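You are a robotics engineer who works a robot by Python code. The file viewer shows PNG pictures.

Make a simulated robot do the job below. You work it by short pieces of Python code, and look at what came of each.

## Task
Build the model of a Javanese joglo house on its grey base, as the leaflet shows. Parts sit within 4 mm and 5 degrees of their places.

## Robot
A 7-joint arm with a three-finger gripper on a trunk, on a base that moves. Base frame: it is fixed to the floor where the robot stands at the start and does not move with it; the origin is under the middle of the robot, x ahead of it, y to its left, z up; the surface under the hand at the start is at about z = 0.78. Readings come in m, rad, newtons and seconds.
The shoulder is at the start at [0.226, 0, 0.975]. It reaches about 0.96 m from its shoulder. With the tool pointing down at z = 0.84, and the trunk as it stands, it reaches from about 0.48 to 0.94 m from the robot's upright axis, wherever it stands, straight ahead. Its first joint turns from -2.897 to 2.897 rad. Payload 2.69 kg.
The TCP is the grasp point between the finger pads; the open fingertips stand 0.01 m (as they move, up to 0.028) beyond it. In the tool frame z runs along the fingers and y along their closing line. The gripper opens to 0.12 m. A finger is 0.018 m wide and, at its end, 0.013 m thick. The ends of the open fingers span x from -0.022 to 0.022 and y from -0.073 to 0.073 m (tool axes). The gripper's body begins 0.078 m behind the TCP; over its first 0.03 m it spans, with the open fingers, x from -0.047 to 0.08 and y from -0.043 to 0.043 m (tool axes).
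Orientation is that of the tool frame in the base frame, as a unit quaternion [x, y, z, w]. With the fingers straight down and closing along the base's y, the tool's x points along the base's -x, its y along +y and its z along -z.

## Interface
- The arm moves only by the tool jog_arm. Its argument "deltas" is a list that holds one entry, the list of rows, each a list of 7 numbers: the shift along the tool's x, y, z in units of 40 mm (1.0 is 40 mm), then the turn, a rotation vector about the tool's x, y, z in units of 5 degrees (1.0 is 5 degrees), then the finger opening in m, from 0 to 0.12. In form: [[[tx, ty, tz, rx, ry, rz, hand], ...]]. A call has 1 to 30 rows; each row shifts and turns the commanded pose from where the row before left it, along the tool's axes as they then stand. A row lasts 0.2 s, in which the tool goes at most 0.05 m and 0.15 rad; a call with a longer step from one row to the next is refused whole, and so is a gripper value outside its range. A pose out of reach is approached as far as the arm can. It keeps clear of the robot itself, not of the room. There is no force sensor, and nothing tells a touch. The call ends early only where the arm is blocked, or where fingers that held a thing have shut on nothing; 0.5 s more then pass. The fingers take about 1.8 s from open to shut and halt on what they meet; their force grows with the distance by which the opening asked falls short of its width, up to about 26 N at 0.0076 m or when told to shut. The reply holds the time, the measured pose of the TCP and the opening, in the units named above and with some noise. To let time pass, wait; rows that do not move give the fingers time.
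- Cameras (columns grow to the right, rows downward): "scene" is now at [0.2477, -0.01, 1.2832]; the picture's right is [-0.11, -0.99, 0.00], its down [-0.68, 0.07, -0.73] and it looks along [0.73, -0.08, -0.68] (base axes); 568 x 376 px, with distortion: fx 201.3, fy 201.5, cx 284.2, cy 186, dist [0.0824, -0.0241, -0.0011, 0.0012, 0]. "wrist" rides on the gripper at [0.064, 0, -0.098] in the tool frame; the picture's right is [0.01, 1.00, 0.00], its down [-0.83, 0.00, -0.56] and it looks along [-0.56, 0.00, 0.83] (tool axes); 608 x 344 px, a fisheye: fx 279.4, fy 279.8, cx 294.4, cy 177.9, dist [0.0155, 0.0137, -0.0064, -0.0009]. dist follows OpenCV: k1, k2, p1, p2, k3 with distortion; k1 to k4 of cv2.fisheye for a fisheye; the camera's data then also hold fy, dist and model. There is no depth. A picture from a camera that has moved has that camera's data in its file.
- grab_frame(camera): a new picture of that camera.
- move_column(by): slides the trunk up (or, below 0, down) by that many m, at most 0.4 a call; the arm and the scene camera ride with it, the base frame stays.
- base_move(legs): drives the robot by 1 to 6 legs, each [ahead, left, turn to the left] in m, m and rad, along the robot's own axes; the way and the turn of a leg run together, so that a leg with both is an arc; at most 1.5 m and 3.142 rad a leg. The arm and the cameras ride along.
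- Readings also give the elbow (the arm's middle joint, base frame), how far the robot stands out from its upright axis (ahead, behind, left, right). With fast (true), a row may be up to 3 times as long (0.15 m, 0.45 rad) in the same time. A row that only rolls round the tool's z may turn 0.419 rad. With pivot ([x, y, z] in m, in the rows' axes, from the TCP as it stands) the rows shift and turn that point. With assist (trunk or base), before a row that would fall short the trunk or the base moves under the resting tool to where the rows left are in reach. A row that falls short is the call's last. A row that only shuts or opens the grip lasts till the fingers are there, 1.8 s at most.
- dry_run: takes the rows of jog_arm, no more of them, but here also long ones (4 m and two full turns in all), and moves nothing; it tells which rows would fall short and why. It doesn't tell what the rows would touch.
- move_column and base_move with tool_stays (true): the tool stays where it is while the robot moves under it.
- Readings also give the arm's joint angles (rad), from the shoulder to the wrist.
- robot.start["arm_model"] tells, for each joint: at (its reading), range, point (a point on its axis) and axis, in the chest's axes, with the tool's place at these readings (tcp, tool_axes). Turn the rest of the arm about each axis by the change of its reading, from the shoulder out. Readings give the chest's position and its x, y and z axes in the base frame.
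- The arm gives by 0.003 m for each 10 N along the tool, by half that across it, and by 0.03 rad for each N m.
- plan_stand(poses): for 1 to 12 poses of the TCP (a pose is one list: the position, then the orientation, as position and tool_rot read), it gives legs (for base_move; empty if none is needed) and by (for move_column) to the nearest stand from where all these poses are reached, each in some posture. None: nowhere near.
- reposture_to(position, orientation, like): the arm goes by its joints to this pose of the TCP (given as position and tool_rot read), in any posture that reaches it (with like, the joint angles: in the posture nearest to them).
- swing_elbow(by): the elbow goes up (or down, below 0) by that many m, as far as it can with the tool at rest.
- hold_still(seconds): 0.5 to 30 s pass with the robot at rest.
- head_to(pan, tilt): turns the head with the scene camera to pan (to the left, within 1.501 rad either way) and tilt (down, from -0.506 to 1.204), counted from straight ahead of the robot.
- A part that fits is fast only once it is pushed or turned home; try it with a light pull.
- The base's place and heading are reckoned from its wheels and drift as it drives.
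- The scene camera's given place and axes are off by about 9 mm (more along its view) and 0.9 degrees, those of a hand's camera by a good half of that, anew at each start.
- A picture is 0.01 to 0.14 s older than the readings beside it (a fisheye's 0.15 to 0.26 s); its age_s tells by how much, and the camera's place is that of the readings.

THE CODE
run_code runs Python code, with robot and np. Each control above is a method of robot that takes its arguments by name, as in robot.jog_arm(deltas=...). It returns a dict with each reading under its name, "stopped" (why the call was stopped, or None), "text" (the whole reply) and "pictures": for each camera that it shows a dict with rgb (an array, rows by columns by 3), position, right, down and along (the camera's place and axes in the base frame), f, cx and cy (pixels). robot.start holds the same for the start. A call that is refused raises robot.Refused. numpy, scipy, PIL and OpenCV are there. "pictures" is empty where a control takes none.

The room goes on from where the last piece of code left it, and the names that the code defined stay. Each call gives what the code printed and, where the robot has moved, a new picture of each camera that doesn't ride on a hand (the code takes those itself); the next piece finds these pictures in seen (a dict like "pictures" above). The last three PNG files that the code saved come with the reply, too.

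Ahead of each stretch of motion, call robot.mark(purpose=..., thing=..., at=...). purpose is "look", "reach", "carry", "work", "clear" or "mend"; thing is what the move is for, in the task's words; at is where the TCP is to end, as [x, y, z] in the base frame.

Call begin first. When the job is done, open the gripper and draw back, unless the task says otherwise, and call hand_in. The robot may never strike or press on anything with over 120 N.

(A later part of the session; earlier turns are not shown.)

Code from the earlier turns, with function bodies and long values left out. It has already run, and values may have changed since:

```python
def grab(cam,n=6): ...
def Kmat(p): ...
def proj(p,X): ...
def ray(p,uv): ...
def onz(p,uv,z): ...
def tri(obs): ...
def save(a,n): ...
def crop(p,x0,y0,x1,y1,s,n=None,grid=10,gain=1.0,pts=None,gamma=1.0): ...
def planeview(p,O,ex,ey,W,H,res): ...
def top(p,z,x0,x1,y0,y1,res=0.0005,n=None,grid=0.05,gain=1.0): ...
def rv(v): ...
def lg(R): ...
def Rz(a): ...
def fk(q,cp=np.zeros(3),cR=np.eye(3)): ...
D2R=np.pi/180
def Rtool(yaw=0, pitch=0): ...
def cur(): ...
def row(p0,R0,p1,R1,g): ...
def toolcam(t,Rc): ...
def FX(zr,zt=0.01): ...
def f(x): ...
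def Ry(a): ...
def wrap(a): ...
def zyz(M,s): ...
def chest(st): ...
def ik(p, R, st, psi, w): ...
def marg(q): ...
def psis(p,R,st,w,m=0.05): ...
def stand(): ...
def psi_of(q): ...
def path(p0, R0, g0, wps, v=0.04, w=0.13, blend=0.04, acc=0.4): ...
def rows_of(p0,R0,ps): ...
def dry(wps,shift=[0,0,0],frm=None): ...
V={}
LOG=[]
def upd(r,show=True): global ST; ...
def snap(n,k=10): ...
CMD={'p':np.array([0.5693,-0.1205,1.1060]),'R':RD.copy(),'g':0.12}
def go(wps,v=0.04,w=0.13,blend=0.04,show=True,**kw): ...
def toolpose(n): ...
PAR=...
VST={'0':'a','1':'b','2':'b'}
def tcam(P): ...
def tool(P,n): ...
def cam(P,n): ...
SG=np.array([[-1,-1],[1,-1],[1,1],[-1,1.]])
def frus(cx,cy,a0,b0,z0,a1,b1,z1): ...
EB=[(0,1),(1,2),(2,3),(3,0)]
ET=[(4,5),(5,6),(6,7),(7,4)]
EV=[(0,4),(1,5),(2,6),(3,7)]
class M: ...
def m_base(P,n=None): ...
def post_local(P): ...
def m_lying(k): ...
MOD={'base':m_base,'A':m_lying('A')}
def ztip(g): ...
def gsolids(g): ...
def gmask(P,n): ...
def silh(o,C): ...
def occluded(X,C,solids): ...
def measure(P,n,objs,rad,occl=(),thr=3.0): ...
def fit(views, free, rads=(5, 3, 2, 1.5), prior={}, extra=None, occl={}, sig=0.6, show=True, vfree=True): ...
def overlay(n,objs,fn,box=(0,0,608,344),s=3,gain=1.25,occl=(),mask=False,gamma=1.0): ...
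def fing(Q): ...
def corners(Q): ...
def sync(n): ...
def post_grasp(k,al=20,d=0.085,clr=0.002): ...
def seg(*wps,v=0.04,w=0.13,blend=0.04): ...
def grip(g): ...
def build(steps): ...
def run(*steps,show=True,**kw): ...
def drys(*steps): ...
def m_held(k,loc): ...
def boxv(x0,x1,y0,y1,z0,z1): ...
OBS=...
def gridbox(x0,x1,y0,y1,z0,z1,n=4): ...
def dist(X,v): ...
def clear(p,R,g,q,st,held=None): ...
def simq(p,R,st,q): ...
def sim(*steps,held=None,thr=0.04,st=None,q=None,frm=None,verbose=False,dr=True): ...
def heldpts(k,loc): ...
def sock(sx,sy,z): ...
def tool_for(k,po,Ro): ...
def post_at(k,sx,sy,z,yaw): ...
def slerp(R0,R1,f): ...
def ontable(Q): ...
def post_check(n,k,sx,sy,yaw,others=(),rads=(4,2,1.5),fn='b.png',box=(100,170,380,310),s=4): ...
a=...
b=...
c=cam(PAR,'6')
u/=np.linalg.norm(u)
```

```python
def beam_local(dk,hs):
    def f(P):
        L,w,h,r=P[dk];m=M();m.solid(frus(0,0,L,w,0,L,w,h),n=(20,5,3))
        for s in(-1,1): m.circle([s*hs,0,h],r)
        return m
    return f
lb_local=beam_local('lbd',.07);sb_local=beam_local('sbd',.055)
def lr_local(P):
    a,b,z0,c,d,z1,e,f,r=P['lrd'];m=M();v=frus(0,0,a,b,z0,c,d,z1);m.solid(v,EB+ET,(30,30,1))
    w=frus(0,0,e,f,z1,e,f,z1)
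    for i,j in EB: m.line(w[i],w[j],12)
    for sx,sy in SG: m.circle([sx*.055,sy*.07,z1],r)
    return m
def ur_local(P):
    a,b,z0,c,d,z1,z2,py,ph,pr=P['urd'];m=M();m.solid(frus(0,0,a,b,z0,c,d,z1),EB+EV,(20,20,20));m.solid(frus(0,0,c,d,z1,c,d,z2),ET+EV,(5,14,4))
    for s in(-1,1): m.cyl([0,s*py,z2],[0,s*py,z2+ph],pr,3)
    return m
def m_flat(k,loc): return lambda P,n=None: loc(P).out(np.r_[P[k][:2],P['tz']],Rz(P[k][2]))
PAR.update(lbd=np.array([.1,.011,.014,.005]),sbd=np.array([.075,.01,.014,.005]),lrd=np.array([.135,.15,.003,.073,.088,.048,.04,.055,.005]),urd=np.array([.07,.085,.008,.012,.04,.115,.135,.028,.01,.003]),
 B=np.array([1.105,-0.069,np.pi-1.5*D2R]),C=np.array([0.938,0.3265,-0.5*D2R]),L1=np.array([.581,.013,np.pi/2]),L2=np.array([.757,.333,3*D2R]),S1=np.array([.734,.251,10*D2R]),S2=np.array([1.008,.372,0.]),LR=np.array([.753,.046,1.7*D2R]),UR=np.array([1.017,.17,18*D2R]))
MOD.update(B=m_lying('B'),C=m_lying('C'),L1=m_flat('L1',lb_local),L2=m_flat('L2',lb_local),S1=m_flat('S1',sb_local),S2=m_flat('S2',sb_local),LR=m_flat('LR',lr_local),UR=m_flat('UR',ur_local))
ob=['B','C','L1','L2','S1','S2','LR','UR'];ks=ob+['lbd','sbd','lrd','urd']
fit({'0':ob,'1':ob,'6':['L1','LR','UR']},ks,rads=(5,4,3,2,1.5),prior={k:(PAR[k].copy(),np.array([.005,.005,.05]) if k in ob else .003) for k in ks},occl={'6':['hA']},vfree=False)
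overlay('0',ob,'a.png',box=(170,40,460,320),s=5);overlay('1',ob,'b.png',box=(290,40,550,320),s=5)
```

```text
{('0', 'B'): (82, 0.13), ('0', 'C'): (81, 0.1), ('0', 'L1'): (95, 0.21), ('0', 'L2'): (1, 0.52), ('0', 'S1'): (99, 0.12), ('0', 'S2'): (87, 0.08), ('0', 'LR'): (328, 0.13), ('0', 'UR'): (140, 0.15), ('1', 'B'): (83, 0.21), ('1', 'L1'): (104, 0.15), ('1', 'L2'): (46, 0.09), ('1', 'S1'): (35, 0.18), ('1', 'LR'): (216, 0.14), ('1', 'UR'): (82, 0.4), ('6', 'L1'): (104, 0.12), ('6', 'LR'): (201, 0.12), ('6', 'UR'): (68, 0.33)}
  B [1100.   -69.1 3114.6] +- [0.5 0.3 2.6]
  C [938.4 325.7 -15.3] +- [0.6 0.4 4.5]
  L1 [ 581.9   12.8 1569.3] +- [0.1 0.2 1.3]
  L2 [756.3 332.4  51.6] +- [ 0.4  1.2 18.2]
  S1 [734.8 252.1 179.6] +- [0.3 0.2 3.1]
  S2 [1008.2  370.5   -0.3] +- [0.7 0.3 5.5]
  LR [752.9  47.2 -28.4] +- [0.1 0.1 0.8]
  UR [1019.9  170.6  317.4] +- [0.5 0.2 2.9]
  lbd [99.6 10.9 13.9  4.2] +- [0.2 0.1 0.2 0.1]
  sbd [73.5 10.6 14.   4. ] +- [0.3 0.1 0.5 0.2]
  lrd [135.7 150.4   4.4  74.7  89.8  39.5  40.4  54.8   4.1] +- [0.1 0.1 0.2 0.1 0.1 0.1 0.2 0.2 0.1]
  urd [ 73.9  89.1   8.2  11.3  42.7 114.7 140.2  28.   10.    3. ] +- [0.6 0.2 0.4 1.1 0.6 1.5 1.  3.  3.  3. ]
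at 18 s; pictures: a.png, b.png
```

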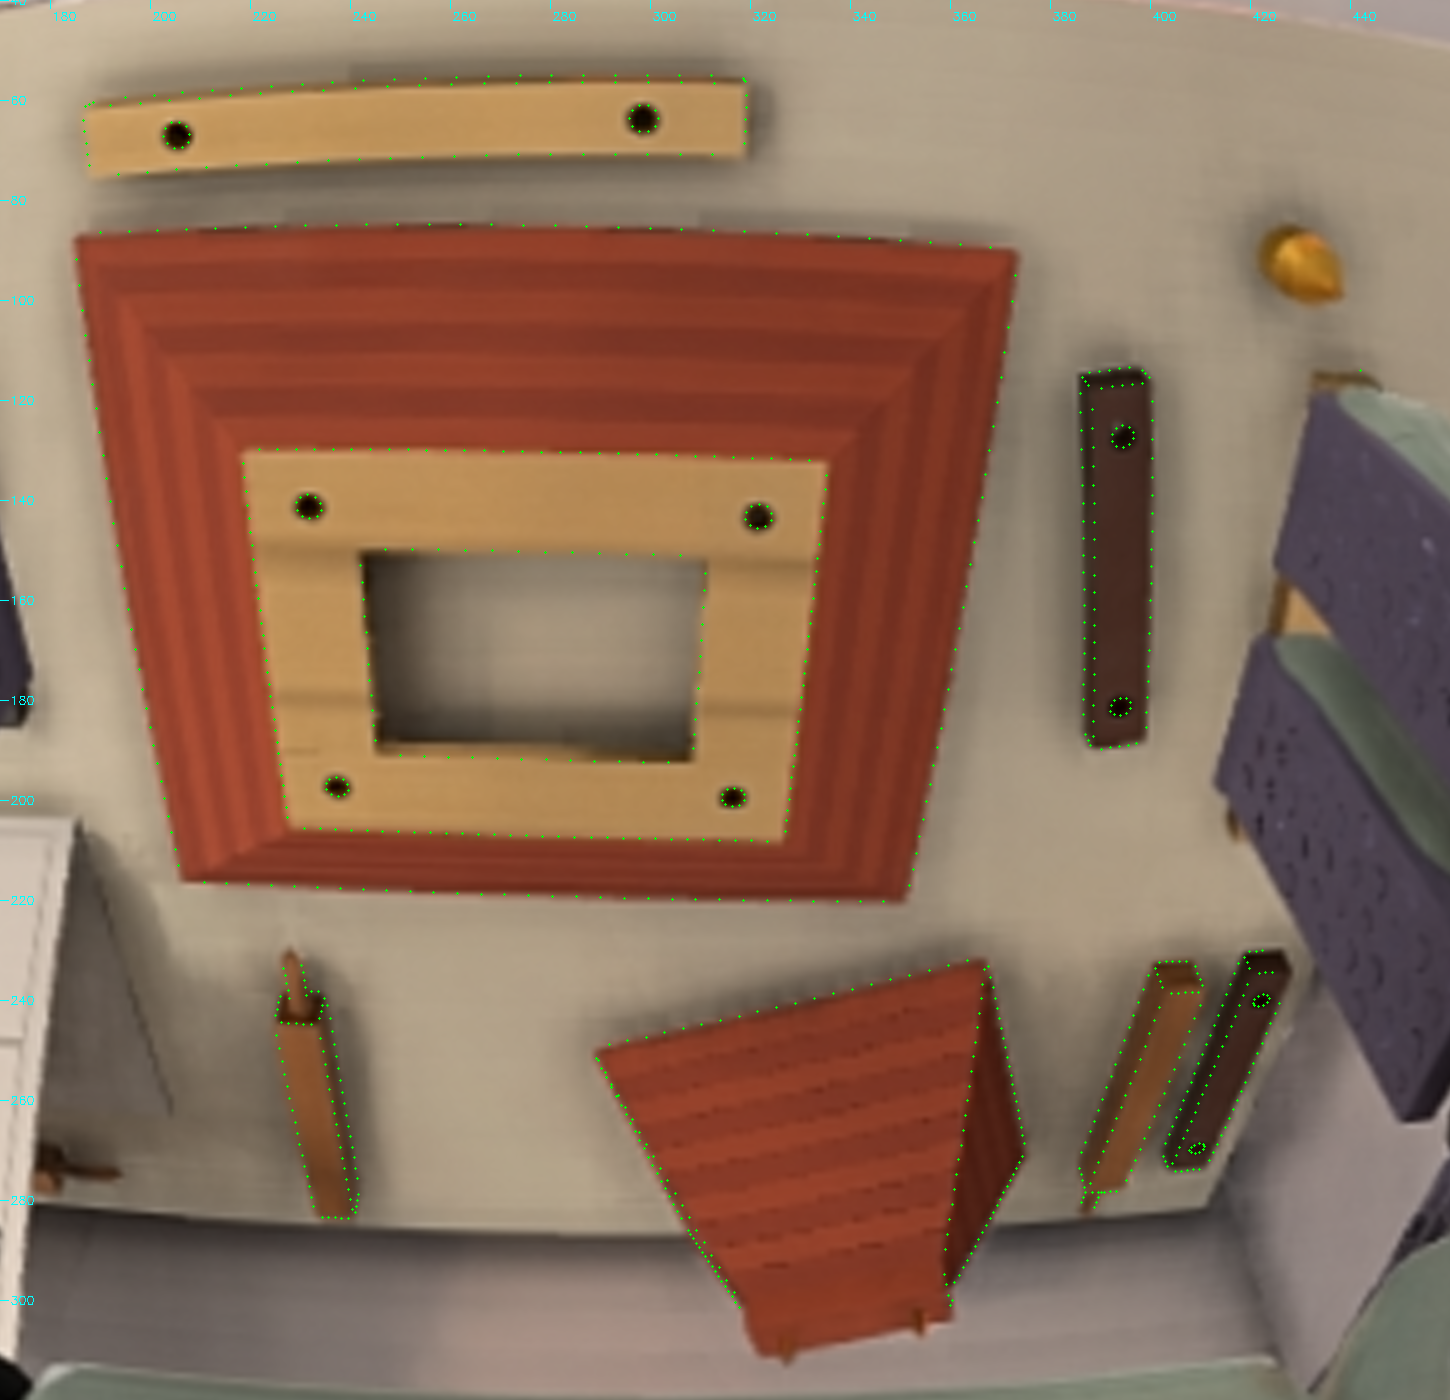

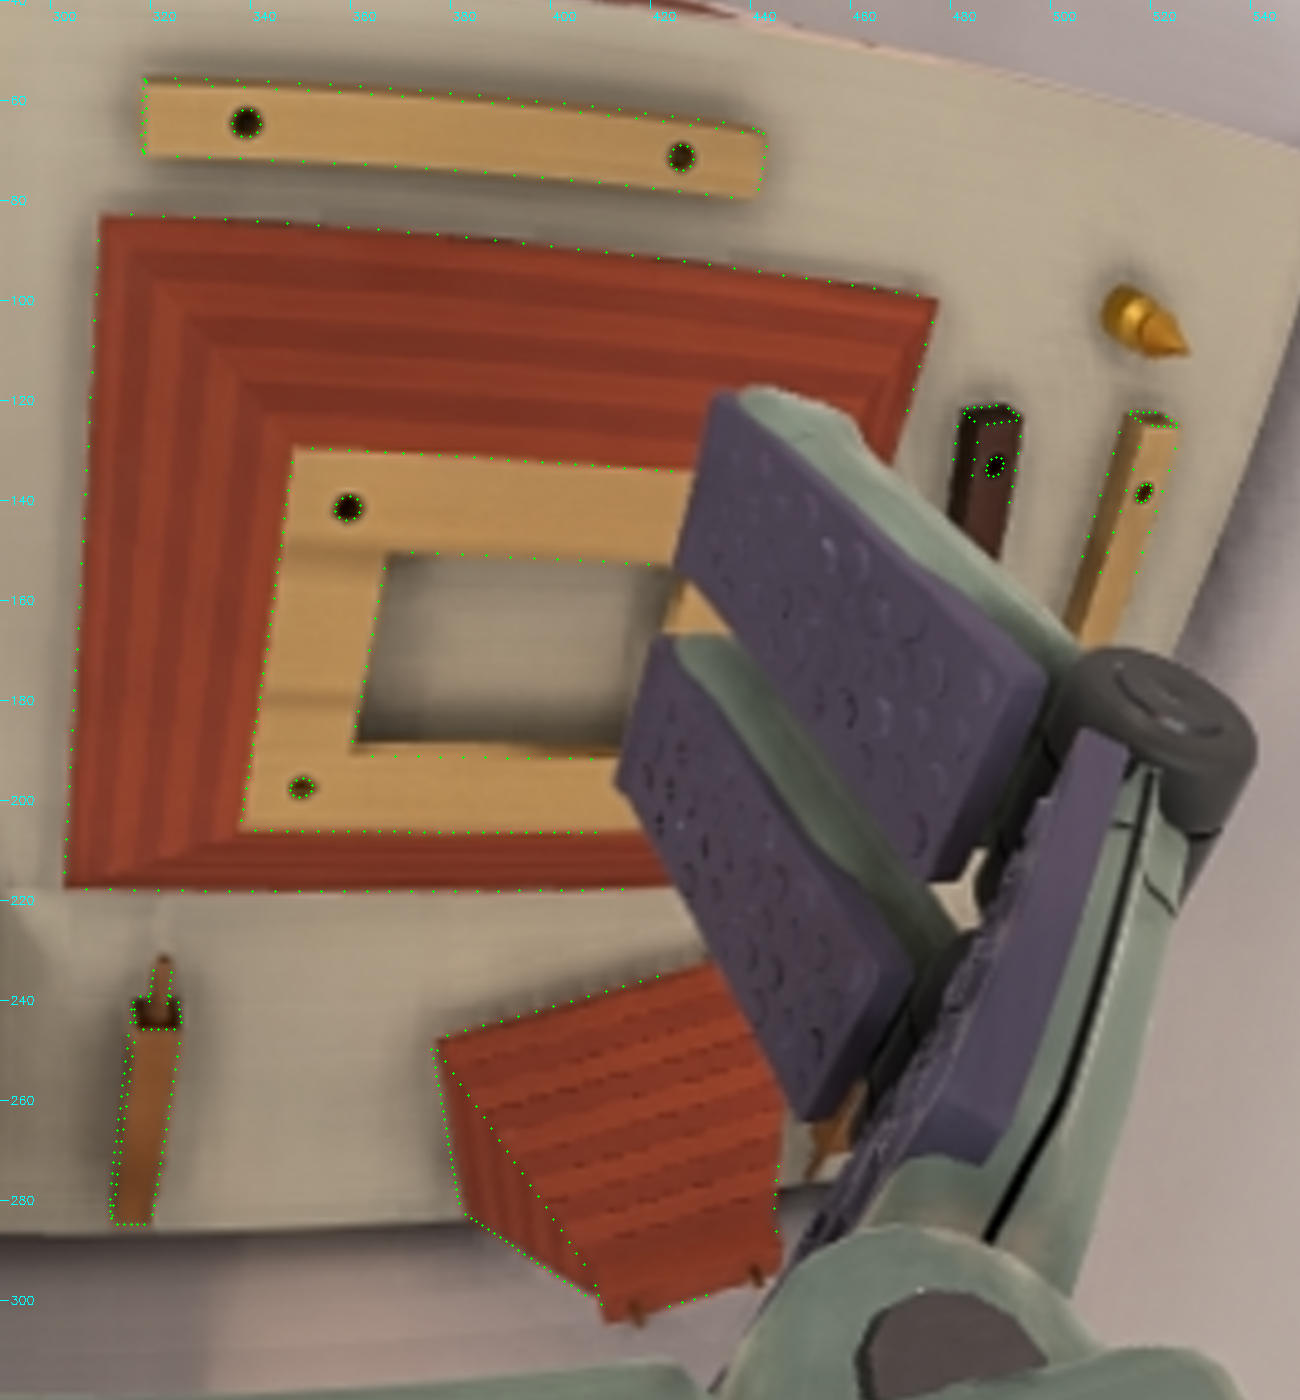

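```python
c0=cam(PAR,'0');bl=onz(c0,(185.3,204.3),0.779);print(bl)
for n,uv in [('0',(174,315)),('1',(608-979/3-1/3,344-80/3-1/3)),('6',(1225/2.5,0))]:
    c=cam(PAR,n);d=ray(c,uv)[0];X=c['position']+d*(bl[1]-c['position'][1])/d[1];print(n,X,np.arctan2(X[0]-bl[0],X[2]-bl[2])/D2R)
def leafv(ln=20,x0=0.853,H=0.30): return np.array([[x0+t+s*np.sin(ln*D2R),y,0.779+s*np.cos(ln*D2R)] for y in(-.567,-.145) for s in(0,H) for t in(0,.006)])
OBS['leaf']=leafv();OBS['lroof']=MOD['LR'](PAR)['S'][0];OBS['uroof']=np.concatenate(MOD['UR'](PAR)['S'])
def postobs(sx,sy): s=sock(sx,sy,0);return boxv(s[0]-.01,s[0]+.01,s[1]-.01,s[1]+.01,.8,.995)
OBS['FR']=postobs(1,-1)
pg,Rg=post_grasp('B',d=0.09);ph=pg-Rg[:,2]*0.04;print(pg)
p0=CMD['p']-[0,0,0.0015];R0=CMD['R']
s1=seg((p0,None,None));s2=grip(0.045)
s3=seg((p0+[0,-0.065,0.015],None,None),([0.655,-0.44,0.93],slerp(R0,Rg,0.12),None),([0.66,-0.2,0.94],slerp(R0,Rg,0.55),None),([0.80,-0.05,0.91],Rg,None),(ph+[-0.03,0,0.03],Rg,None),(ph,Rg,0.05),blend=0.06)
q=sim(s1,s2,s3,verbose=True)
```

```text
[ 0.8568 -0.1493  0.779 ]
0 [ 0.9724 -0.1493  0.9711] 31.046023935907222
1 [ 1.0239 -0.1493  0.9309] 47.7169880437067
6 [ 0.968  -0.1493  0.965 ] 30.86878878423722
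[ 1.0007 -0.0664  0.8145]
1 [ 0.7363 -0.385   0.9029] [ 1.21  1.54 -1.49  1.08 -0.4   1.72 -1.57] 95
2 [ 0.7363 -0.4002  0.9064] [ 1.2   1.54 -1.49  1.02 -0.4   1.76 -1.59] 95
3 [ 0.7349 -0.4292  0.9133] [ 1.16  1.56 -1.48  0.88 -0.41  1.86 -1.62] 95
4 [ 0.7158 -0.446   0.9206] [ 1.2   1.58 -1.48  0.89 -0.43  1.91 -1.66] 95
5 [ 0.6806 -0.4416  0.9263] [ 1.31  1.6  -1.46  1.08 -0.47  1.88 -1.7 ] 95
6 [ 0.6595 -0.4238  0.9301] [ 1.37  1.62 -1.44  1.24 -0.51  1.84 -1.74] 95
7 [ 0.656  -0.3929  0.932 ] [ 1.38  1.64 -1.41  1.36 -0.56  1.78 -1.77] 95
8 [ 0.6567 -0.3588  0.9334] [ 1.37  1.65 -1.38  1.47 -0.61  1.72 -1.78] 95
9 [ 0.6574 -0.3247  0.9348] [ 1.35  1.67 -1.35  1.57 -0.67  1.67 -1.78] 95
10 [ 0.6581 -0.2906  0.9362] [ 1.32  1.71 -1.34  1.66 -0.71  1.61 -1.79] 93
11 [ 0.6588 -0.2565  0.9376] [ 1.29  1.75 -1.33  1.74 -0.76  1.56 -1.79] 91
12 [ 0.6618 -0.2241  0.9384] [ 1.23  1.79 -1.32  1.79 -0.82  1.51 -1.79] 89
13 [ 0.6707 -0.1962  0.9373] [ 1.17  1.83 -1.32  1.82 -0.89  1.49 -1.79] 87
14 [ 0.6856 -0.1727  0.9345] [ 1.09  1.86 -1.33  1.82 -0.96  1.47 -1.81] 85
15 [ 0.7045 -0.1523  0.9305] [ 1.    1.89 -1.35  1.8  -1.04  1.46 -1.84] 83
16 [ 0.7236 -0.1319  0.9264] [ 0.92  1.92 -1.38  1.77 -1.12  1.45 -1.87] 81
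17 [ 0.7426 -0.1115  0.9223] [ 0.83  1.94 -1.41  1.75 -1.21  1.44 -1.9 ] 79
18 [ 0.7616 -0.0912  0.9182] [ 0.75  1.96 -1.45  1.72 -1.29  1.43 -1.94] 77
19 [ 0.7814 -0.0718  0.914 ] [ 0.67  1.97 -1.5   1.69 -1.37  1.42 -1.97] 75
20 [ 0.8068 -0.0595  0.9091] [ 0.59  1.99 -1.56  1.62 -1.43  1.39 -2.03] 73
21 [ 0.8385 -0.055   0.9032] [ 0.52  1.97 -1.6   1.52 -1.47  1.38 -2.1 ] 73
22 [ 0.8759 -0.0577  0.8965] [ 0.46  1.92 -1.62  1.36 -1.5   1.39 -2.19] 75
23 [ 0.9142 -0.0617  0.8897] [ 0.38  1.88 -1.64  1.18 -1.52  1.39 -2.3 ] 77
24 [ 0.9517 -0.0652  0.8811] [ 0.28  1.83 -1.65  0.96 -1.54  1.39 -2.42] 79
25 [ 0.9759 -0.066   0.8631] [ 0.2   1.78 -1.66  0.8  -1.57  1.37 -2.51] 81
26 [ 0.987  -0.066   0.8521] [ 0.16  1.76 -1.67  0.71 -1.56  1.35 -2.56] 81
rows 26 end q [ 0.16  1.76 -1.67  0.71 -1.56  1.35 -2.56] psi 81 margin (np.float64(0.1), 4)
   ('fing', 'FR') [(1, -1), (2, 12), (3, 25), (5, 33), (6, 34), (7, 28), (8, 18), (9, 14), (10, 14)]
   ('body', 'FR') [(8, 25), (9, 3), (10, 1), (11, 18), (12, 33)]
   ('wrist', 'FR') [(9, 15), (10, 10), (11, 20), (12, 28)]
   ('body', 'leaf') [(22, 35), (23, 31), (24, 27), (25, 27), (26, 28)]
   ('wrist', 'leaf') [(23, 40), (24, 36), (25, 35), (26, 35)]
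   ('fing', 'leaf') [(24, 37), (25, 39), (26, 39)]
   ('fore', 'leaf') [(24, 38), (25, 26), (26, 16)]
(27, 'every row is in reach')
at 18 s; pictures: scene
```

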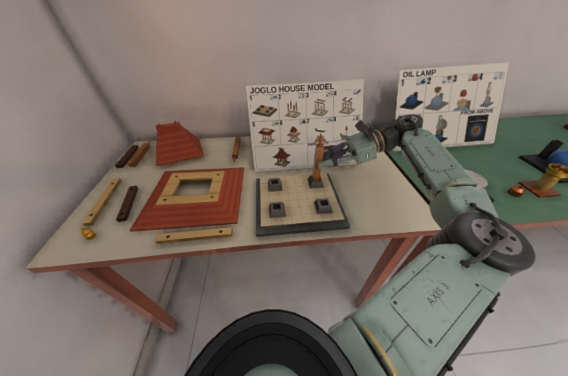

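```python
OBS['leaf']=leafv(30,0.855)
s3=seg((p0+[0,-0.06,0.015],None,None),([0.62,-0.43,0.93],slerp(R0,Rg,0.2),None),([0.63,-0.2,0.94],slerp(R0,Rg,0.6),None),([0.80,-0.05,0.91],Rg,None),(ph+[-0.03,0,0.03],Rg,None),(ph,Rg,0.05),blend=0.07,v=0.045)
q=sim(s1,s2,s3,seg((pg,Rg,None)),thr=0.05)
```

```text
rows 28 end q [ 0.1   1.7  -1.7   0.6  -1.57  1.3  -2.61] psi 81 margin (np.float64(0.11), 4)
   ('fing', 'hbase') [(1, 45), (2, 49)]
   ('fing', 'FR') [(1, -1), (2, 12), (3, 28), (4, 35), (5, 27), (6, 44), (9, 48), (10, 47), (11, 48)]
   ('body', 'FR') [(8, 49), (9, 27), (10, 20), (11, 28), (12, 46)]
   ('wrist', 'FR') [(9, 40), (10, 37), (11, 40), (12, 42), (13, 39)]
   ('body', 'leaf') [(22, 45), (23, 28), (24, 27), (25, 27), (26, 27), (27, 27), (28, 27)]
   ('fing', 'leaf') [(22, 41), (23, 37), (24, 35), (25, 39), (26, 39), (27, 39), (28, 39)]
   ('wrist', 'leaf') [(23, 43), (24, 35), (25, 35), (26, 35), (27, 35), (28, 35)]
   ('fing', 'table') [(25, 40), (26, 31), (27, 12), (28, 3)]
   ('fore', 'leaf') [(25, 47), (26, 40), (27, 26), (28, 26)]
   ('fing', 'lroof') [(28, 50)]
(29, 'every row is in reach')
at 18 s; pictures: scene
```

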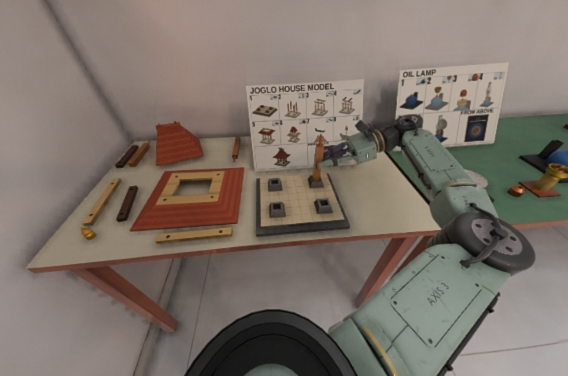

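```python
pr=p0+[0,-0.062,0.015]
robot.mark(purpose='clear',thing='first post',at=pr.tolist())
run(s1,s2,seg((pr,None,None)));snap('11');VST['11']='b'
s3=seg(([0.605,-0.435,0.93],slerp(R0,Rg,0.2),None),([0.615,-0.2,0.94],slerp(R0,Rg,0.6),None),([0.80,-0.05,0.91],Rg,None),(ph+[-0.03,0,0.03],Rg,None),(ph,Rg,0.05),blend=0.07,v=0.045)
print(drys(s3))
robot.mark(purpose='reach',thing='second post',at=pg.tolist())
run(s3);snap('12');VST['12']='b'
PAR['B0']=PAR['B'].copy()
fit({'12':['B']},['B'],rads=(8,5,3,1.5),prior={'B':(PAR['B0'],np.array([.002,.002,.005]))},sig=0.3)
overlay('12',['B','UR'],'a.png',s=3);crop(V['11'],0,0,608,344,2,'b.png')
```

```text
stopped None | t 20.1 p [ 0.7358 -0.4448  0.9171] g 0.0454 q [ 1.134  1.562 -1.47   0.791 -0.421  1.916 -1.628] psi 96 elbow [0.4096, -0.508, 0.9786] base [0.002, -0.1951, -0.003] chest [0.1264, -0.1967, 0.9752] fk-p [ 0.3762  0.5744 -0.4448] [0.1766 0.0424 0.0296]
 rows 5 err mm [-0.5  2.2 -0.8] deg [-0.33  0.07 -0.29]
(23, 'every row is in reach')
stopped None | t 25.3 p [ 0.988  -0.0641  0.8492] g 0.0495 q [ 0.145  1.737 -1.628  0.689 -1.616  1.374 -2.559] psi 84 elbow [0.5849, -0.2141, 1.032] base [0.002, -0.1951, -0.003] chest [0.1259, -0.1968, 0.9751] fk-p [-0.4672 -0.4685  0.637 ] [ 0.0019 -0.0141  0.0032]
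 rows 23 err mm [ 1.   1.9 -2.9] deg [-0.38  0.08 -0.26]
{('12', 'B'): (59, 0.14)}
  B [1102.3  -69.4 3115.3] +- [1.  1.1 2.6]
  v12 [-0.8  0.1 -0.5 -0.   0.6 -0.2] +- [1.  1.  0.3 2.8 1.8 2.6]
at 25 s; pictures: scene, a.png, b.png
```

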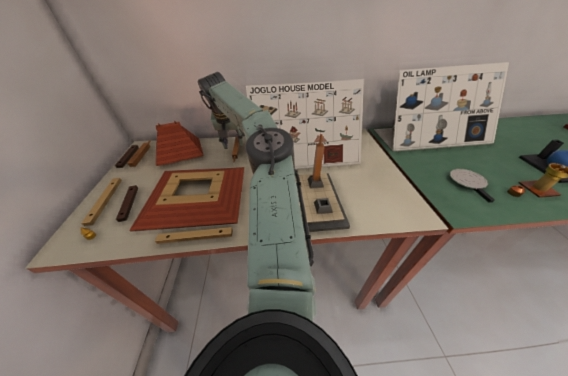

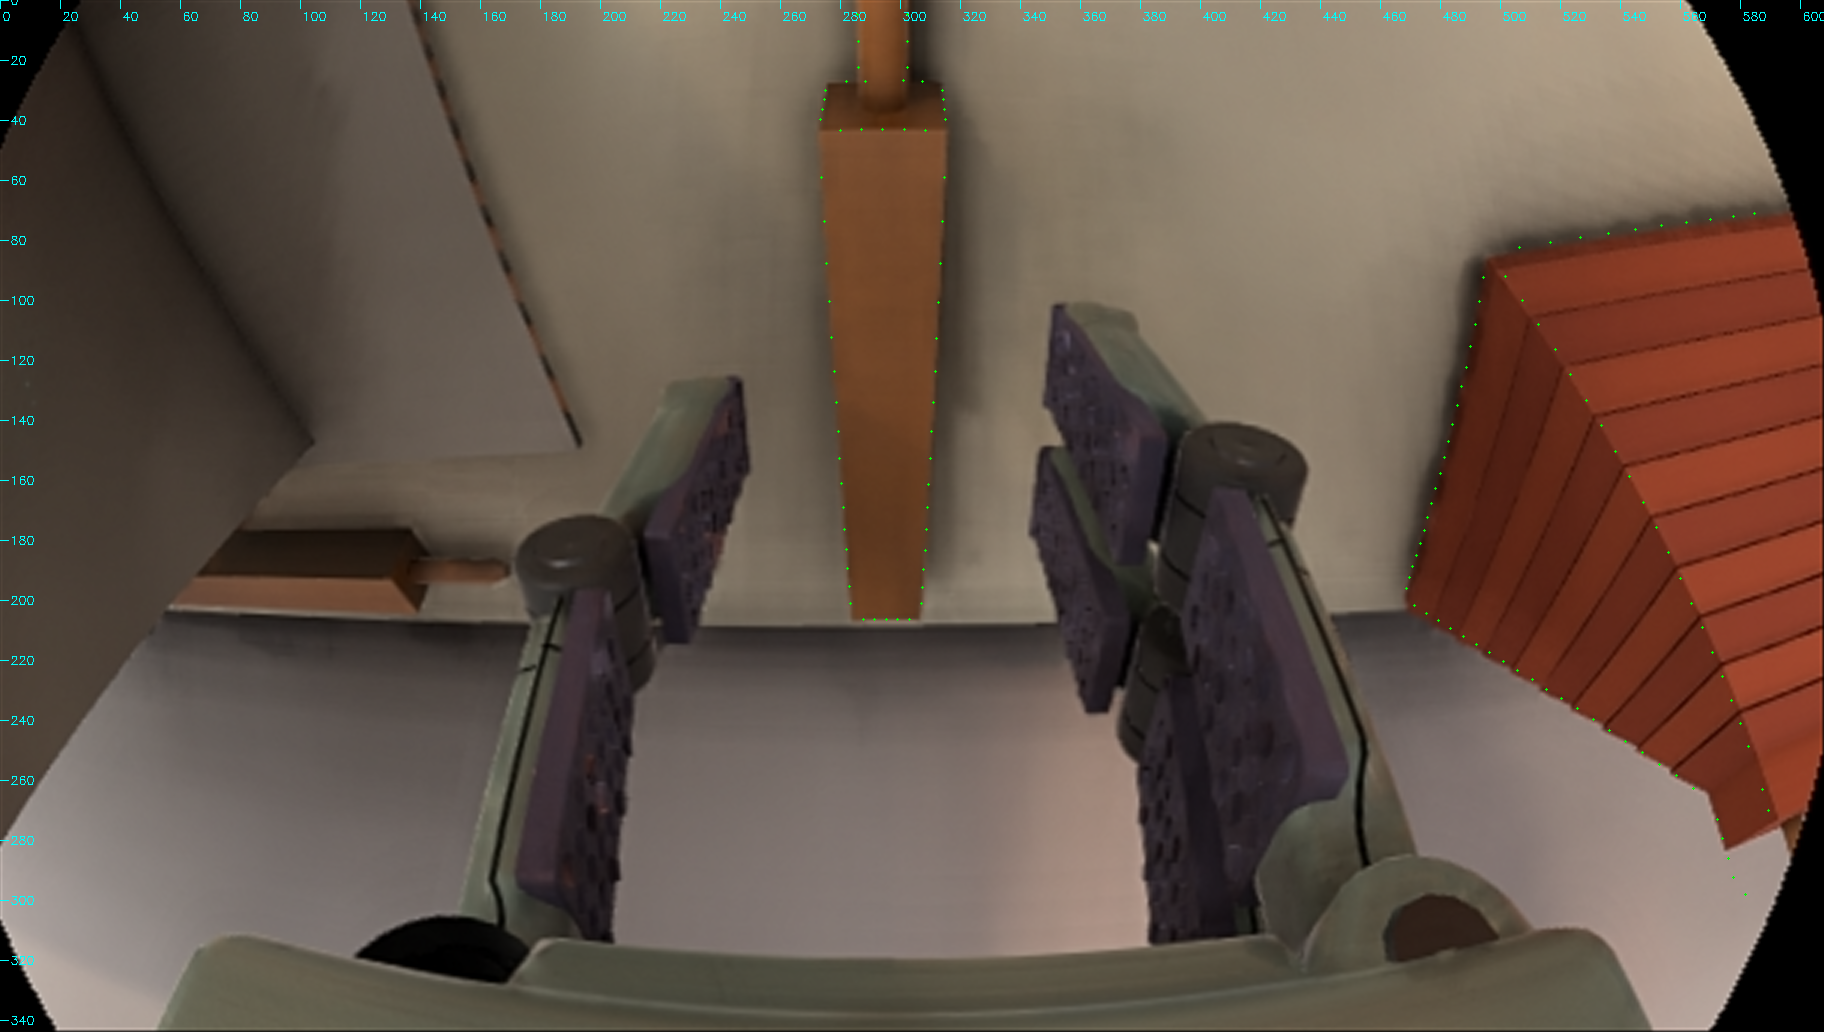

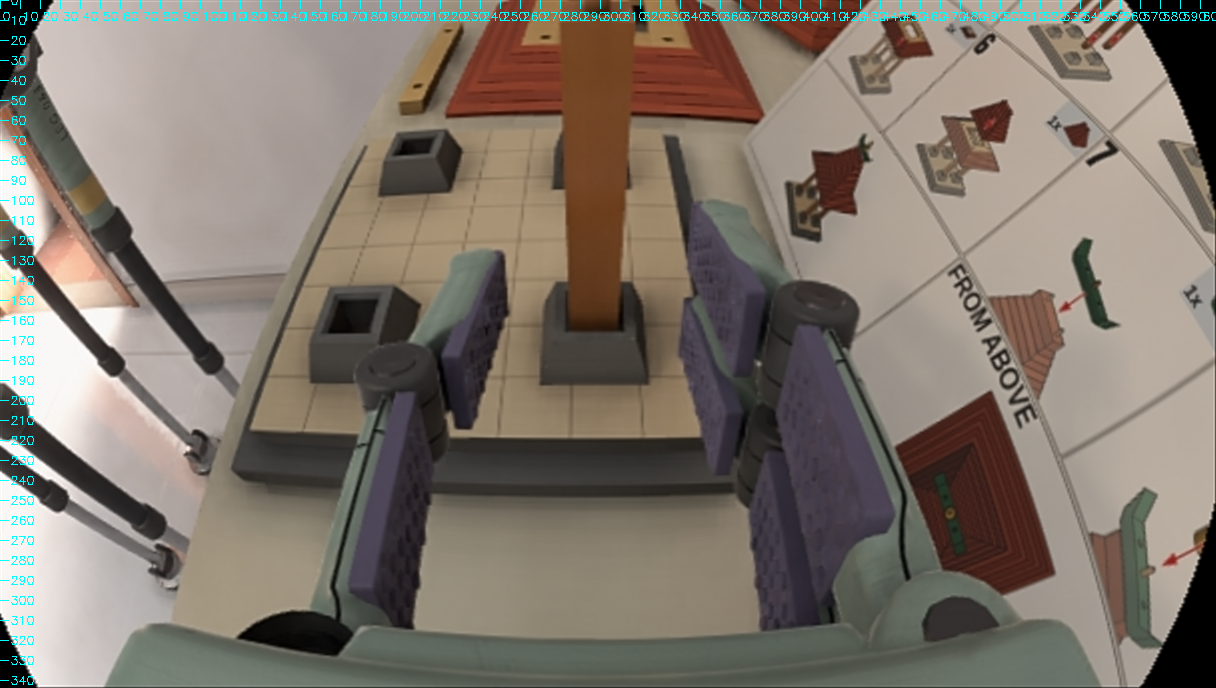

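```python
c=cam(PAR,'12');a=onz(c,(104.3,147),0.781);print('support corner',a,'plate corner',onz(c,(193,148.5),0.781),'support foot line',onz(c,(30,20),0.781))
for uv in[(55,203),(0,280)]:
    d=ray(c,uv)[0];print(c['position']+d*(a[1]-c['position'][1])/d[1])
print('D',onz(c,[(129,191.5),(139,204),(66,192),(56,203)],0.799))
def hold_init(k,src,n):
    p,R=tool(PAR,n);PAR[k]=np.r_[R.T@(np.r_[PAR[src][:2],PAR['tz']+0.01]-p),lg(R.T@Rz(PAR[src][2])@rv([np.pi,0,0]))];MOD[k]=m_held(k,post_local)
pg,Rg=post_grasp('B',d=0.09);sync('12');robot.mark(purpose='reach',thing='second post',at=pg.tolist())
run(seg((pg,Rg,0.044),v=0.025),grip(0.0))
snap('13');VST['13']='b';PAR['B1']=PAR['B'].copy()
fit({'13':['B']},['B'],rads=(5,3,1.5),prior={'B':(PAR['B1'],np.array([.001,.001,.005]))},sig=0.3)
hold_init('hB','B','13');print(PAR['hB'])
overlay('13',['hB'],'a.png',s=2,gain=1.6)
```

```text
support corner [ 1.0373 -0.2318  0.781 ] plate corner [ 1.0449 -0.1471  0.781 ] support foot line [ 0.9142 -0.2307  0.781 ]
[ 1.0167 -0.2318  0.8504]
[ 0.9969 -0.2318  0.9149]
D [[ 1.0788 -0.2203  0.799 ]
 [ 1.1007 -0.221   0.799 ]
 [ 1.0818 -0.3114  0.799 ]
 [ 1.1065 -0.3539  0.799 ]]
stopped None | t 27.1 p [ 1.0027 -0.0675  0.8146] g 0.0199 q [ 0.089  1.679 -1.635  0.555 -1.621  1.319 -2.642] psi 85 elbow [0.5876, -0.1919, 1.0129] base [0.002, -0.1951, -0.003] chest [0.126, -0.1968, 0.975] fk-p [ 0.9416 -0.5614  0.7377] [-0.0243 -0.1905 -0.0007]
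 rows 4 err mm [-0.2 -0.7  0.1] deg [0.22 0.19 0.26]
{('13', 'B'): (42, 0.08)}
  B [1102.3  -69.6 3119.2] +- [0.8 0.8 2.6]
  v13 [ 0.   0.3 -0.9  0.2 -3.3 -1.2] +- [0.8 0.8 0.2 2.7 1.4 2.5]
[-0.0845 -0.      0.0579  0.0038  0.3503 -0.0011]
at 27 s; pictures: scene, a.png
```

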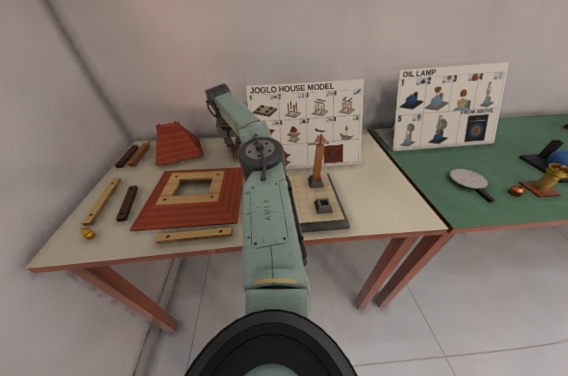

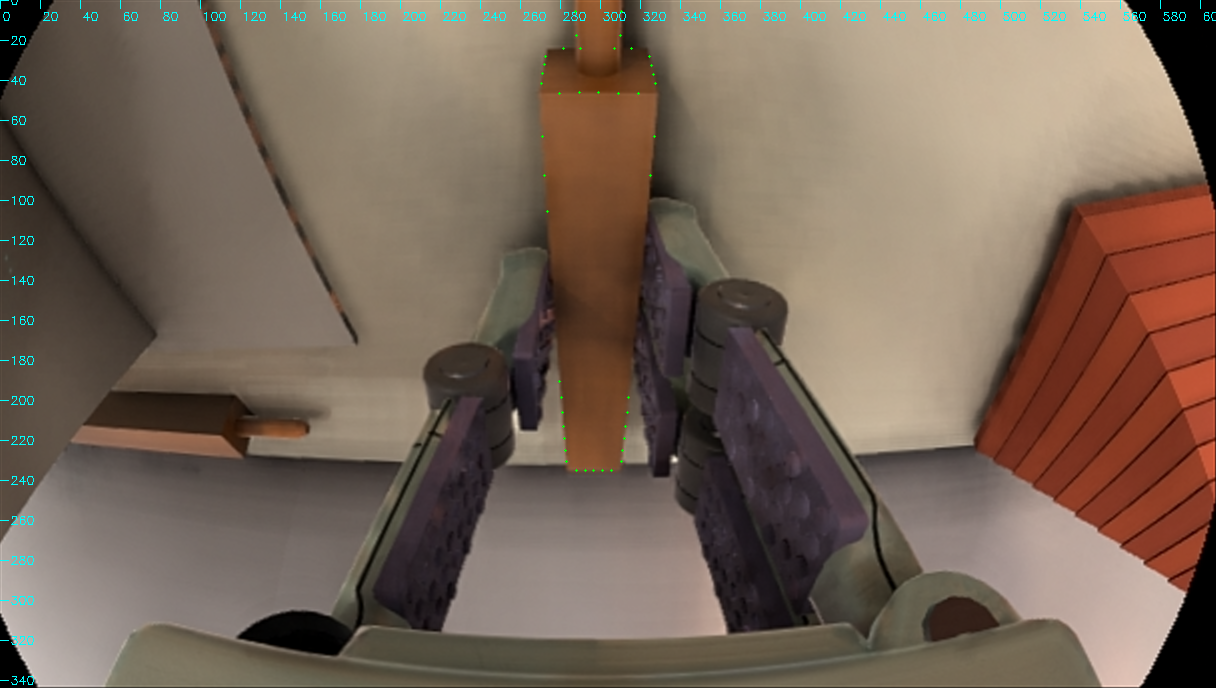

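```python
OBS['sup']=np.array([[x,y,z] for y in(-.485,-.23) for x,z in[(.86,.779),(1.04,.779),(.978,.985)]])
sync('13');R0=CMD['R'];ph,Rh=post_at('hB',-1,-1,0.058,-90);print(ph)
s1=seg((CMD['p']+[-0.01,0,0.04],None,None),([0.80,-0.055,0.92],slerp(R0,Rh,0.08),None),([0.615,-0.17,0.965],slerp(R0,Rh,0.55),None),(ph+[-0.012,0.03,0.03],slerp(R0,Rh,0.97),None),(ph+[0,0,0.012],Rh,None),(ph,Rh,None),blend=0.07,v=0.045)
q=sim(s1,held=heldpts('hB',post_local),thr=0.05)
```

```text
[ 0.6263 -0.3857  0.9358]
rows 23 end q [ 1.5   1.38 -1.25  1.5  -0.54  1.73 -1.31] psi 111 margin (np.float64(0.28), 22)
   ('fing', 'table') [(1, 20), (2, 46)]
   ('held', 'table') [(1, 18), (2, 43)]
   ('body', 'leaf') [(1, 25), (2, 25), (3, 25), (4, 42)]
   ('fing', 'leaf') [(1, 43), (2, 43), (3, 45)]
   ('fore', 'leaf') [(1, 27)]
   ('wrist', 'leaf') [(1, 33), (2, 33), (3, 39)]
   ('held', 'lroof') [(1, 31), (2, 46), (3, 40), (4, 42), (5, 49)]
   ('held', 'hbase') [(10, 40), (11, 39), (12, 38), (13, 39), (14, 38), (15, 37), (16, 35), (17, 33), (18, 33), (19, 33), (20, 34), (21, 35), (22, 23), (23, 9)]
   ('wrist', 'FR') [(15, 48), (16, 48), (17, 47), (18, 47)]
   ('body', 'FR') [(16, 44), (17, 31), (18, 33), (19, 41), (20, 49)]
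(23, 'every row is in reach')
at 27 s; pictures: scene
```

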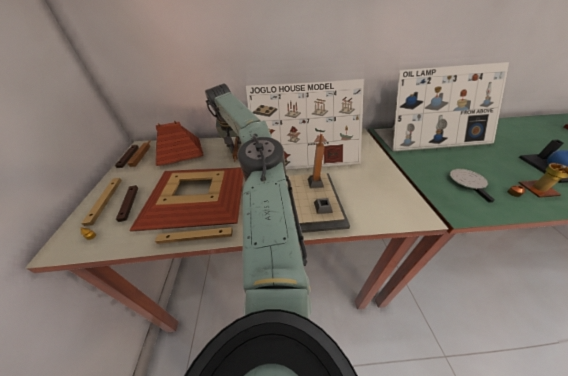

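```python
robot.mark(purpose='carry',thing='second post to the near right socket',at=post_at('hB',-1,-1,0.030,-90)[0].tolist())
run(s1)
def m_stand(sx,sy): return lambda P,n=None: post_local(P).out(np.r_[P['base'][:2],P['tz']]+Rz(P['base'][2])@[sx*.055,sy*.07,P['pz'][0]],Rz(P['base'][2])@Rtool(0,-90))
PAR['pz']=np.array([0.030]);MOD.update(FR=m_stand(1,-1),NR=m_stand(-1,-1),FL=m_stand(1,1),NL=m_stand(-1,1))
post_check('14','hB',-1,-1,-90,others=['FR'],rads=(6,4,2,1.5),fn=None)
overlay('14',['base','hB','FR'],'a.png',s=2.5)
```

```text
stopped None | t 32.2 p [ 0.6264 -0.3845  0.9396] g 0.0199 q [ 1.501  1.391 -1.255  1.506 -0.534  1.726 -1.307] psi 110 elbow [0.2842, -0.5512, 0.9205] base [0.002, -0.1951, -0.003] chest [0.126, -0.1968, 0.9755] fk-p [ 0.1773 -0.2142 -0.8307] [-0.0266  0.0267  0.0596]
 rows 23 err mm [0.1 1.2 3.8] deg [-0.21  0.07  0.  ]
{('14', 'base'): (118, 0.11), ('14', 'hB'): (43, 0.13)}
  hB [-84.4  -0.   57.8   3.8 350.2  -1.5] +- [0.1 0.1 0.1 3.3 1.5 0.7]
  v14 [-0.5 -1.4 -1.4  6.3 -1.4 -1. ] +- [0.2 0.1 0.3 1.  1.1 0.5]
foot-socket top mm [-0.3 -0.1 10.5] deg [ 0.13 -0.03 -0.02]
at 32 s; pictures: scene, a.png
```

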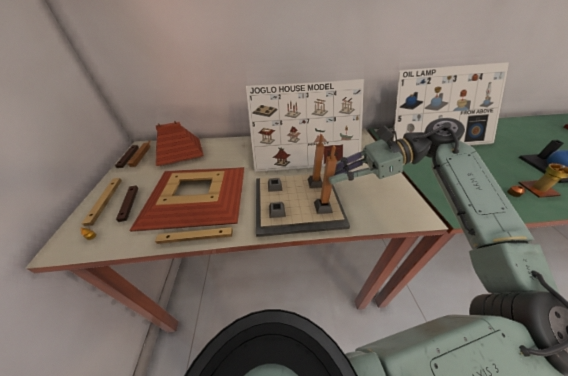

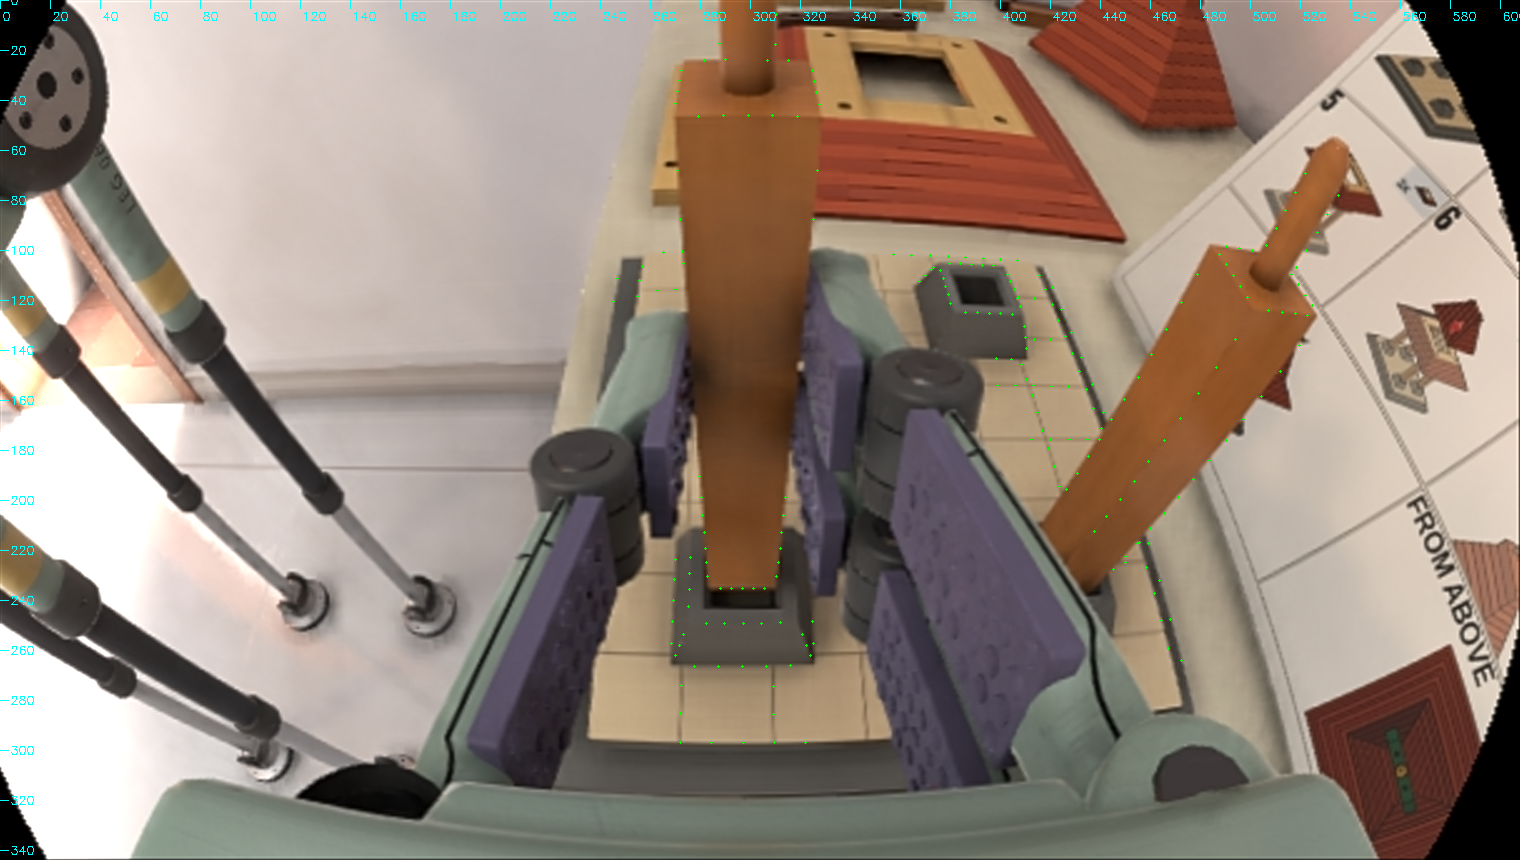

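```python
def insert_post(n,k,sx,sy,yaw,name):
    sync(n);p1,R1=post_at(k,sx,sy,0.0305,yaw);pm,_=post_at(k,sx,sy,0.054,yaw)
    robot.mark(purpose='work',thing='press the %s post home and check it with a light pull'%name,at=p1.tolist())
    run(seg((pm,R1,None),(p1-[0,0,0.004],R1,None),v=0.007,blend=0.003),grip(0.0),seg((p1+[0,0,0.002],R1,None),v=0.008))
insert_post('14','hB',-1,-1,-90,'second')
post_check('15','hB',-1,-1,-90,others=['FR'],rads=(5,3,1.5),fn=None)
```

```text
stopped None | t 34.6 p [ 0.6261 -0.3838  0.9096] g 0.0199 q [ 1.508  1.344 -1.281  1.515 -0.579  1.724 -1.339] psi 111 elbow [0.2812, -0.548, 0.9045] base [0.002, -0.1951, -0.003] chest [0.126, -0.1968, 0.9754] fk-p [0.3042 0.1561 0.0603] [ 0.0945 -0.0832  0.1401]
 rows 10 err mm [-0.2  1.9 -0.7] deg [-0.33  0.07  0.12]
{('15', 'base'): (174, 0.12), ('15', 'hB'): (33, 0.11)}
  hB [-84.3  -0.1  58.    3.7 352.   -0.3] +- [0.2 0.1 0.5 3.4 3.4 0.8]
  v15 [ 0.1 -2.4 -1.5  4.4 -1.7 -3.2] +- [0.1 0.1 0.2 0.7 0.9 0.5]
foot-socket top mm [ -0.   -0.3 -19.3] deg [ 0.06  0.   -0.03]
at 35 s; pictures: scene
```

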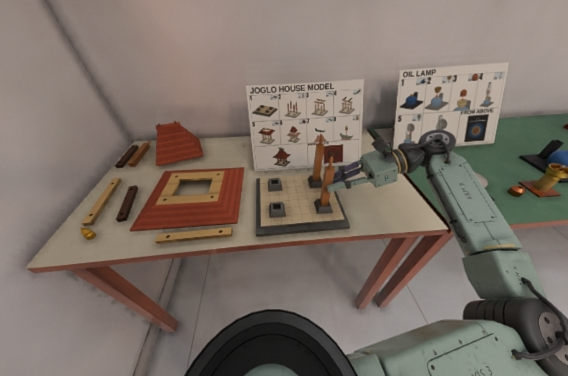

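```python
OBS['NR']=postobs(-1,-1)
for k in['S1','S2','L1','L2']: OBS[k]=MOD[k](PAR)['S'][0]
OBS['fin']=boxv(.6,.625,.275,.30,.779,.83)
# front leg of the robot
def plane(n,a,b):
    c=cam(PAR,n);d=ray(c,[a,b]);nn=np.cross(d[0],d[1]);nn/=np.linalg.norm(nn);return nn,nn@c['position']
for l14,l6 in [(((430,605),(140,240)),((255,485),(50,230))),(((225,720),(20,560)),((180,697),(10,575)))]:
    n1,d1=plane('14',*np.array(l14)/2.5);n2,d2=plane('6',*np.array(l6)/2.5)
    print([np.linalg.solve(np.array([n1,n2,[0,0,1]]),[d1,d2,z]) for z in(0.3,0.7,0.78)])
SB=stand();SC=[0.224,-0.03,0,0.975]
def jsim(q0,q1,st,n=12,held=None,g=0.045,thr=0.05):
    a=fk(q0,*chest(st))[0];b=fk(q1,*chest(st))[0];mn={};dev=0
    for i,f in enumerate(np.linspace(0,1,n+1)):
        q=q0+f*(q1-q0);p,R,P,_=fk(q,*chest(st));t=np.clip((p-a)@(b-a)/((b-a)@(b-a)),0,1);dev=max(dev,np.linalg.norm(p-a-t*(b-a)))
        for kk,d in clear(p,R,g,q,st,held).items():
            if d<thr: mn.setdefault(kk,[]).append((i,int(round(d*1000))))
    return round(dev,3),mn
for P1,R1,ps1 in [([0.66,-0.2,1.07],Rtool(-110,-45),110),([0.72,-0.05,1.03],Rtool(-150,-25),100),([0.76,0.05,1.0],Rtool(-170,-10),100)]:
  for P2,R2,ps2 in [([0.75,0.135,0.96],Rtool(180,0),-100),([0.775,0.15,0.94],Rtool(180,-5),-110)]:
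    q1=ik(P1,R1,SB,ps1,1);q2=ik(P2,R2,SB,ps2,1);print(P1,psis(P1,R1,SB,1),P2,psis(P2,R2,SB,1),q1,q2,jsim(q1,q2,SB))
```

```text
[array([ 0.1343, -0.0641,  0.3   ]), array([ 0.1355, -0.074 ,  0.7   ]), array([ 0.1358, -0.076 ,  0.78  ])]
[array([-0.3784, -0.2312,  0.3   ]), array([-0.1039, -0.2762,  0.7   ]), array([-0.049 , -0.2852,  0.78  ])]
[0.66, -0.2, 1.07] [[75, 150]] [0.75, 0.135, 0.96] [[-100, -65], [65, 100]] [ 1.2551  1.6596 -0.9197  1.8653 -0.9116  1.4403 -0.4066] [-1.0982  1.7794  1.2493  1.0502  1.5429  1.9511  0.0045] (np.float64(0.45), {('upper', 'NR'): [(3, 45), (4, 14), (5, 5)], ('fore', 'NR'): [(3, 45), (4, 19), (5, 10)]})
[0.66, -0.2, 1.07] [[75, 150]] [0.775, 0.15, 0.94] [[-110, -60], [60, 105]] [ 1.2551  1.6596 -0.9197  1.8653 -0.9116  1.4403 -0.4066] [-1.0642  1.6741  1.1223  1.0186  1.7192  1.9185  0.0499] (np.float64(0.436), {('upper', 'NR'): [(3, 45), (4, 12), (5, -7)], ('fore', 'NR'): [(3, 41), (4, 17), (5, -2)]})
[0.72, -0.05, 1.03] [[-100, -75], [75, 115]] [0.75, 0.135, 0.96] [[-100, -65], [65, 100]] [ 0.6818  1.7876 -1.0155  1.8194 -1.4861  1.7022  0.6739] [-1.0982  1.7794  1.2493  1.0502  1.5429  1.9511  0.0045] (np.float64(0.519), {('upper', 'NR'): [(0, 42), (1, 21), (2, 25), (3, 28)], ('fore', 'NR'): [(0, 39), (1, 26), (2, 30), (3, 33)]})
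[0.72, -0.05, 1.03] [[-100, -75], [75, 115]] [0.775, 0.15, 0.94] [[-110, -60], [60, 105]] [ 0.6818  1.7876 -1.0155  1.8194 -1.4861  1.7022  0.6739] [-1.0642  1.6741  1.1223  1.0186  1.7192  1.9185  0.0499] (np.float64(0.502), {('upper', 'NR'): [(0, 42), (1, 19), (2, 18), (3, 23)], ('fore', 'NR'): [(0, 39), (1, 24), (2, 23), (3, 28)]})
[0.76, 0.05, 1.0] [[-105, -75], [75, 100]] [0.75, 0.135, 0.96] [[-100, -65], [65, 100]] [ 0.2285  1.8048 -1.1612  1.3507 -1.5721  1.9188  0.9665] [-1.0982  1.7794  1.2493  1.0502  1.5429  1.9511  0.0045] (np.float64(0.549), {('upper', 'NR'): [(0, 45)], ('fore', 'NR'): [(0, 50)]})
[0.76, 0.05, 1.0] [[-105, -75], [75, 100]] [0.775, 0.15, 0.94] [[-110, -60], [60, 105]] [ 0.2285  1.8048 -1.1612  1.3507 -1.5721  1.9188  0.9665] [-1.0642  1.6741  1.1223  1.0186  1.7192  1.9185  0.0499] (np.float64(0.527), {('upper', 'NR'): [(0, 45)], ('fore', 'NR'): [(0, 50)]})
at 35 s; pictures: none, as the robot has not moved
```

```python
fit({'11':['base','FR']},[],rads=(5,3,1.5),sig=0.3)
c14,c11,c6=cam(PAR,'14'),cam(PAR,'11'),cam(PAR,'6')
print(tri([(c14,np.array([428,605])/2.5),(c6,np.array([248,587])/2.5),(c11,np.array([200,450])/2)]))
print(tri([(c14,np.array([262,755])/2.5),(c6,np.array([55,657])/2.5)]),tri([(c14,np.array([400,770])/2.5),(c6,np.array([208,737])/2.5),(c11,np.array([165,570])/2)]))
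print(onz(c14,np.array([[428,610],[303,603],[265,757],[400,775]])/2.5,0.0))
print('left wall base',onz(c14,np.array([[300,402],[550,388],[300,365],[550,362]])/2.5,0.0))
print('table legs',onz(V['s2'],[(172,328),(366,305),(378,305)],0.0))
print([l['stands out'] for l in LOG[-3:]])
a=crop(V['14'],0,0,240,344,3,grid=20,gain=0.9,gamma=2);b=crop(V['11'],0,0,240,344,3,grid=20,gain=0.9,gamma=2);save(np.hstack([a,b]),'a.png')
crop(V['s2'],0,0,568,376,3,'b.png',grid=20,gain=1.4)
```

```text
{('11', 'base'): (333, 0.14), ('11', 'FR'): (40, 0.16)}
  v11 [-0.4 -1.7 -0.5  4.8  0.8 -1.8] +- [0.  0.1 0.1 0.5 0.3 0.3]
(array([ 0.4604, -0.3448,  0.7097]), [array([-4.38, 12.39]), array([-0.3 ,  9.61]), array([  4.97, -20.38])])
(array([ 0.4857, -0.4302,  0.8468]), [array([ 2.24, -7.38]), array([-2.16,  5.75])]) (array([ 0.4581, -0.4329,  0.7046]), [array([-4.86, 14.26]), array([1.02, 9.84]), array([  4.69, -22.6 ])])
[[ 0.1083 -0.048   0.    ]
 [-0.1483 -0.0558  0.    ]
 [-0.1484 -0.3404  0.    ]
 [ 0.1118 -0.3288  0.    ]]
left wall base [[-0.3383  0.4088  0.    ]
 [ 0.2514  0.4337  0.    ]
 [-0.3894  0.5209  0.    ]
 [ 0.2389  0.5044  0.    ]]
table legs [[ 0.6085  0.3387  0.    ]
 [ 0.5926 -0.7076  0.    ]
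 [ 0.5867 -0.7737  0.    ]]
[[1.033, 0.306, 0.306, 0.306], [0.673, 0.306, 0.306, 0.456], [0.672, 0.306, 0.306, 0.455]]
at 35 s; pictures: a.png, b.png
```

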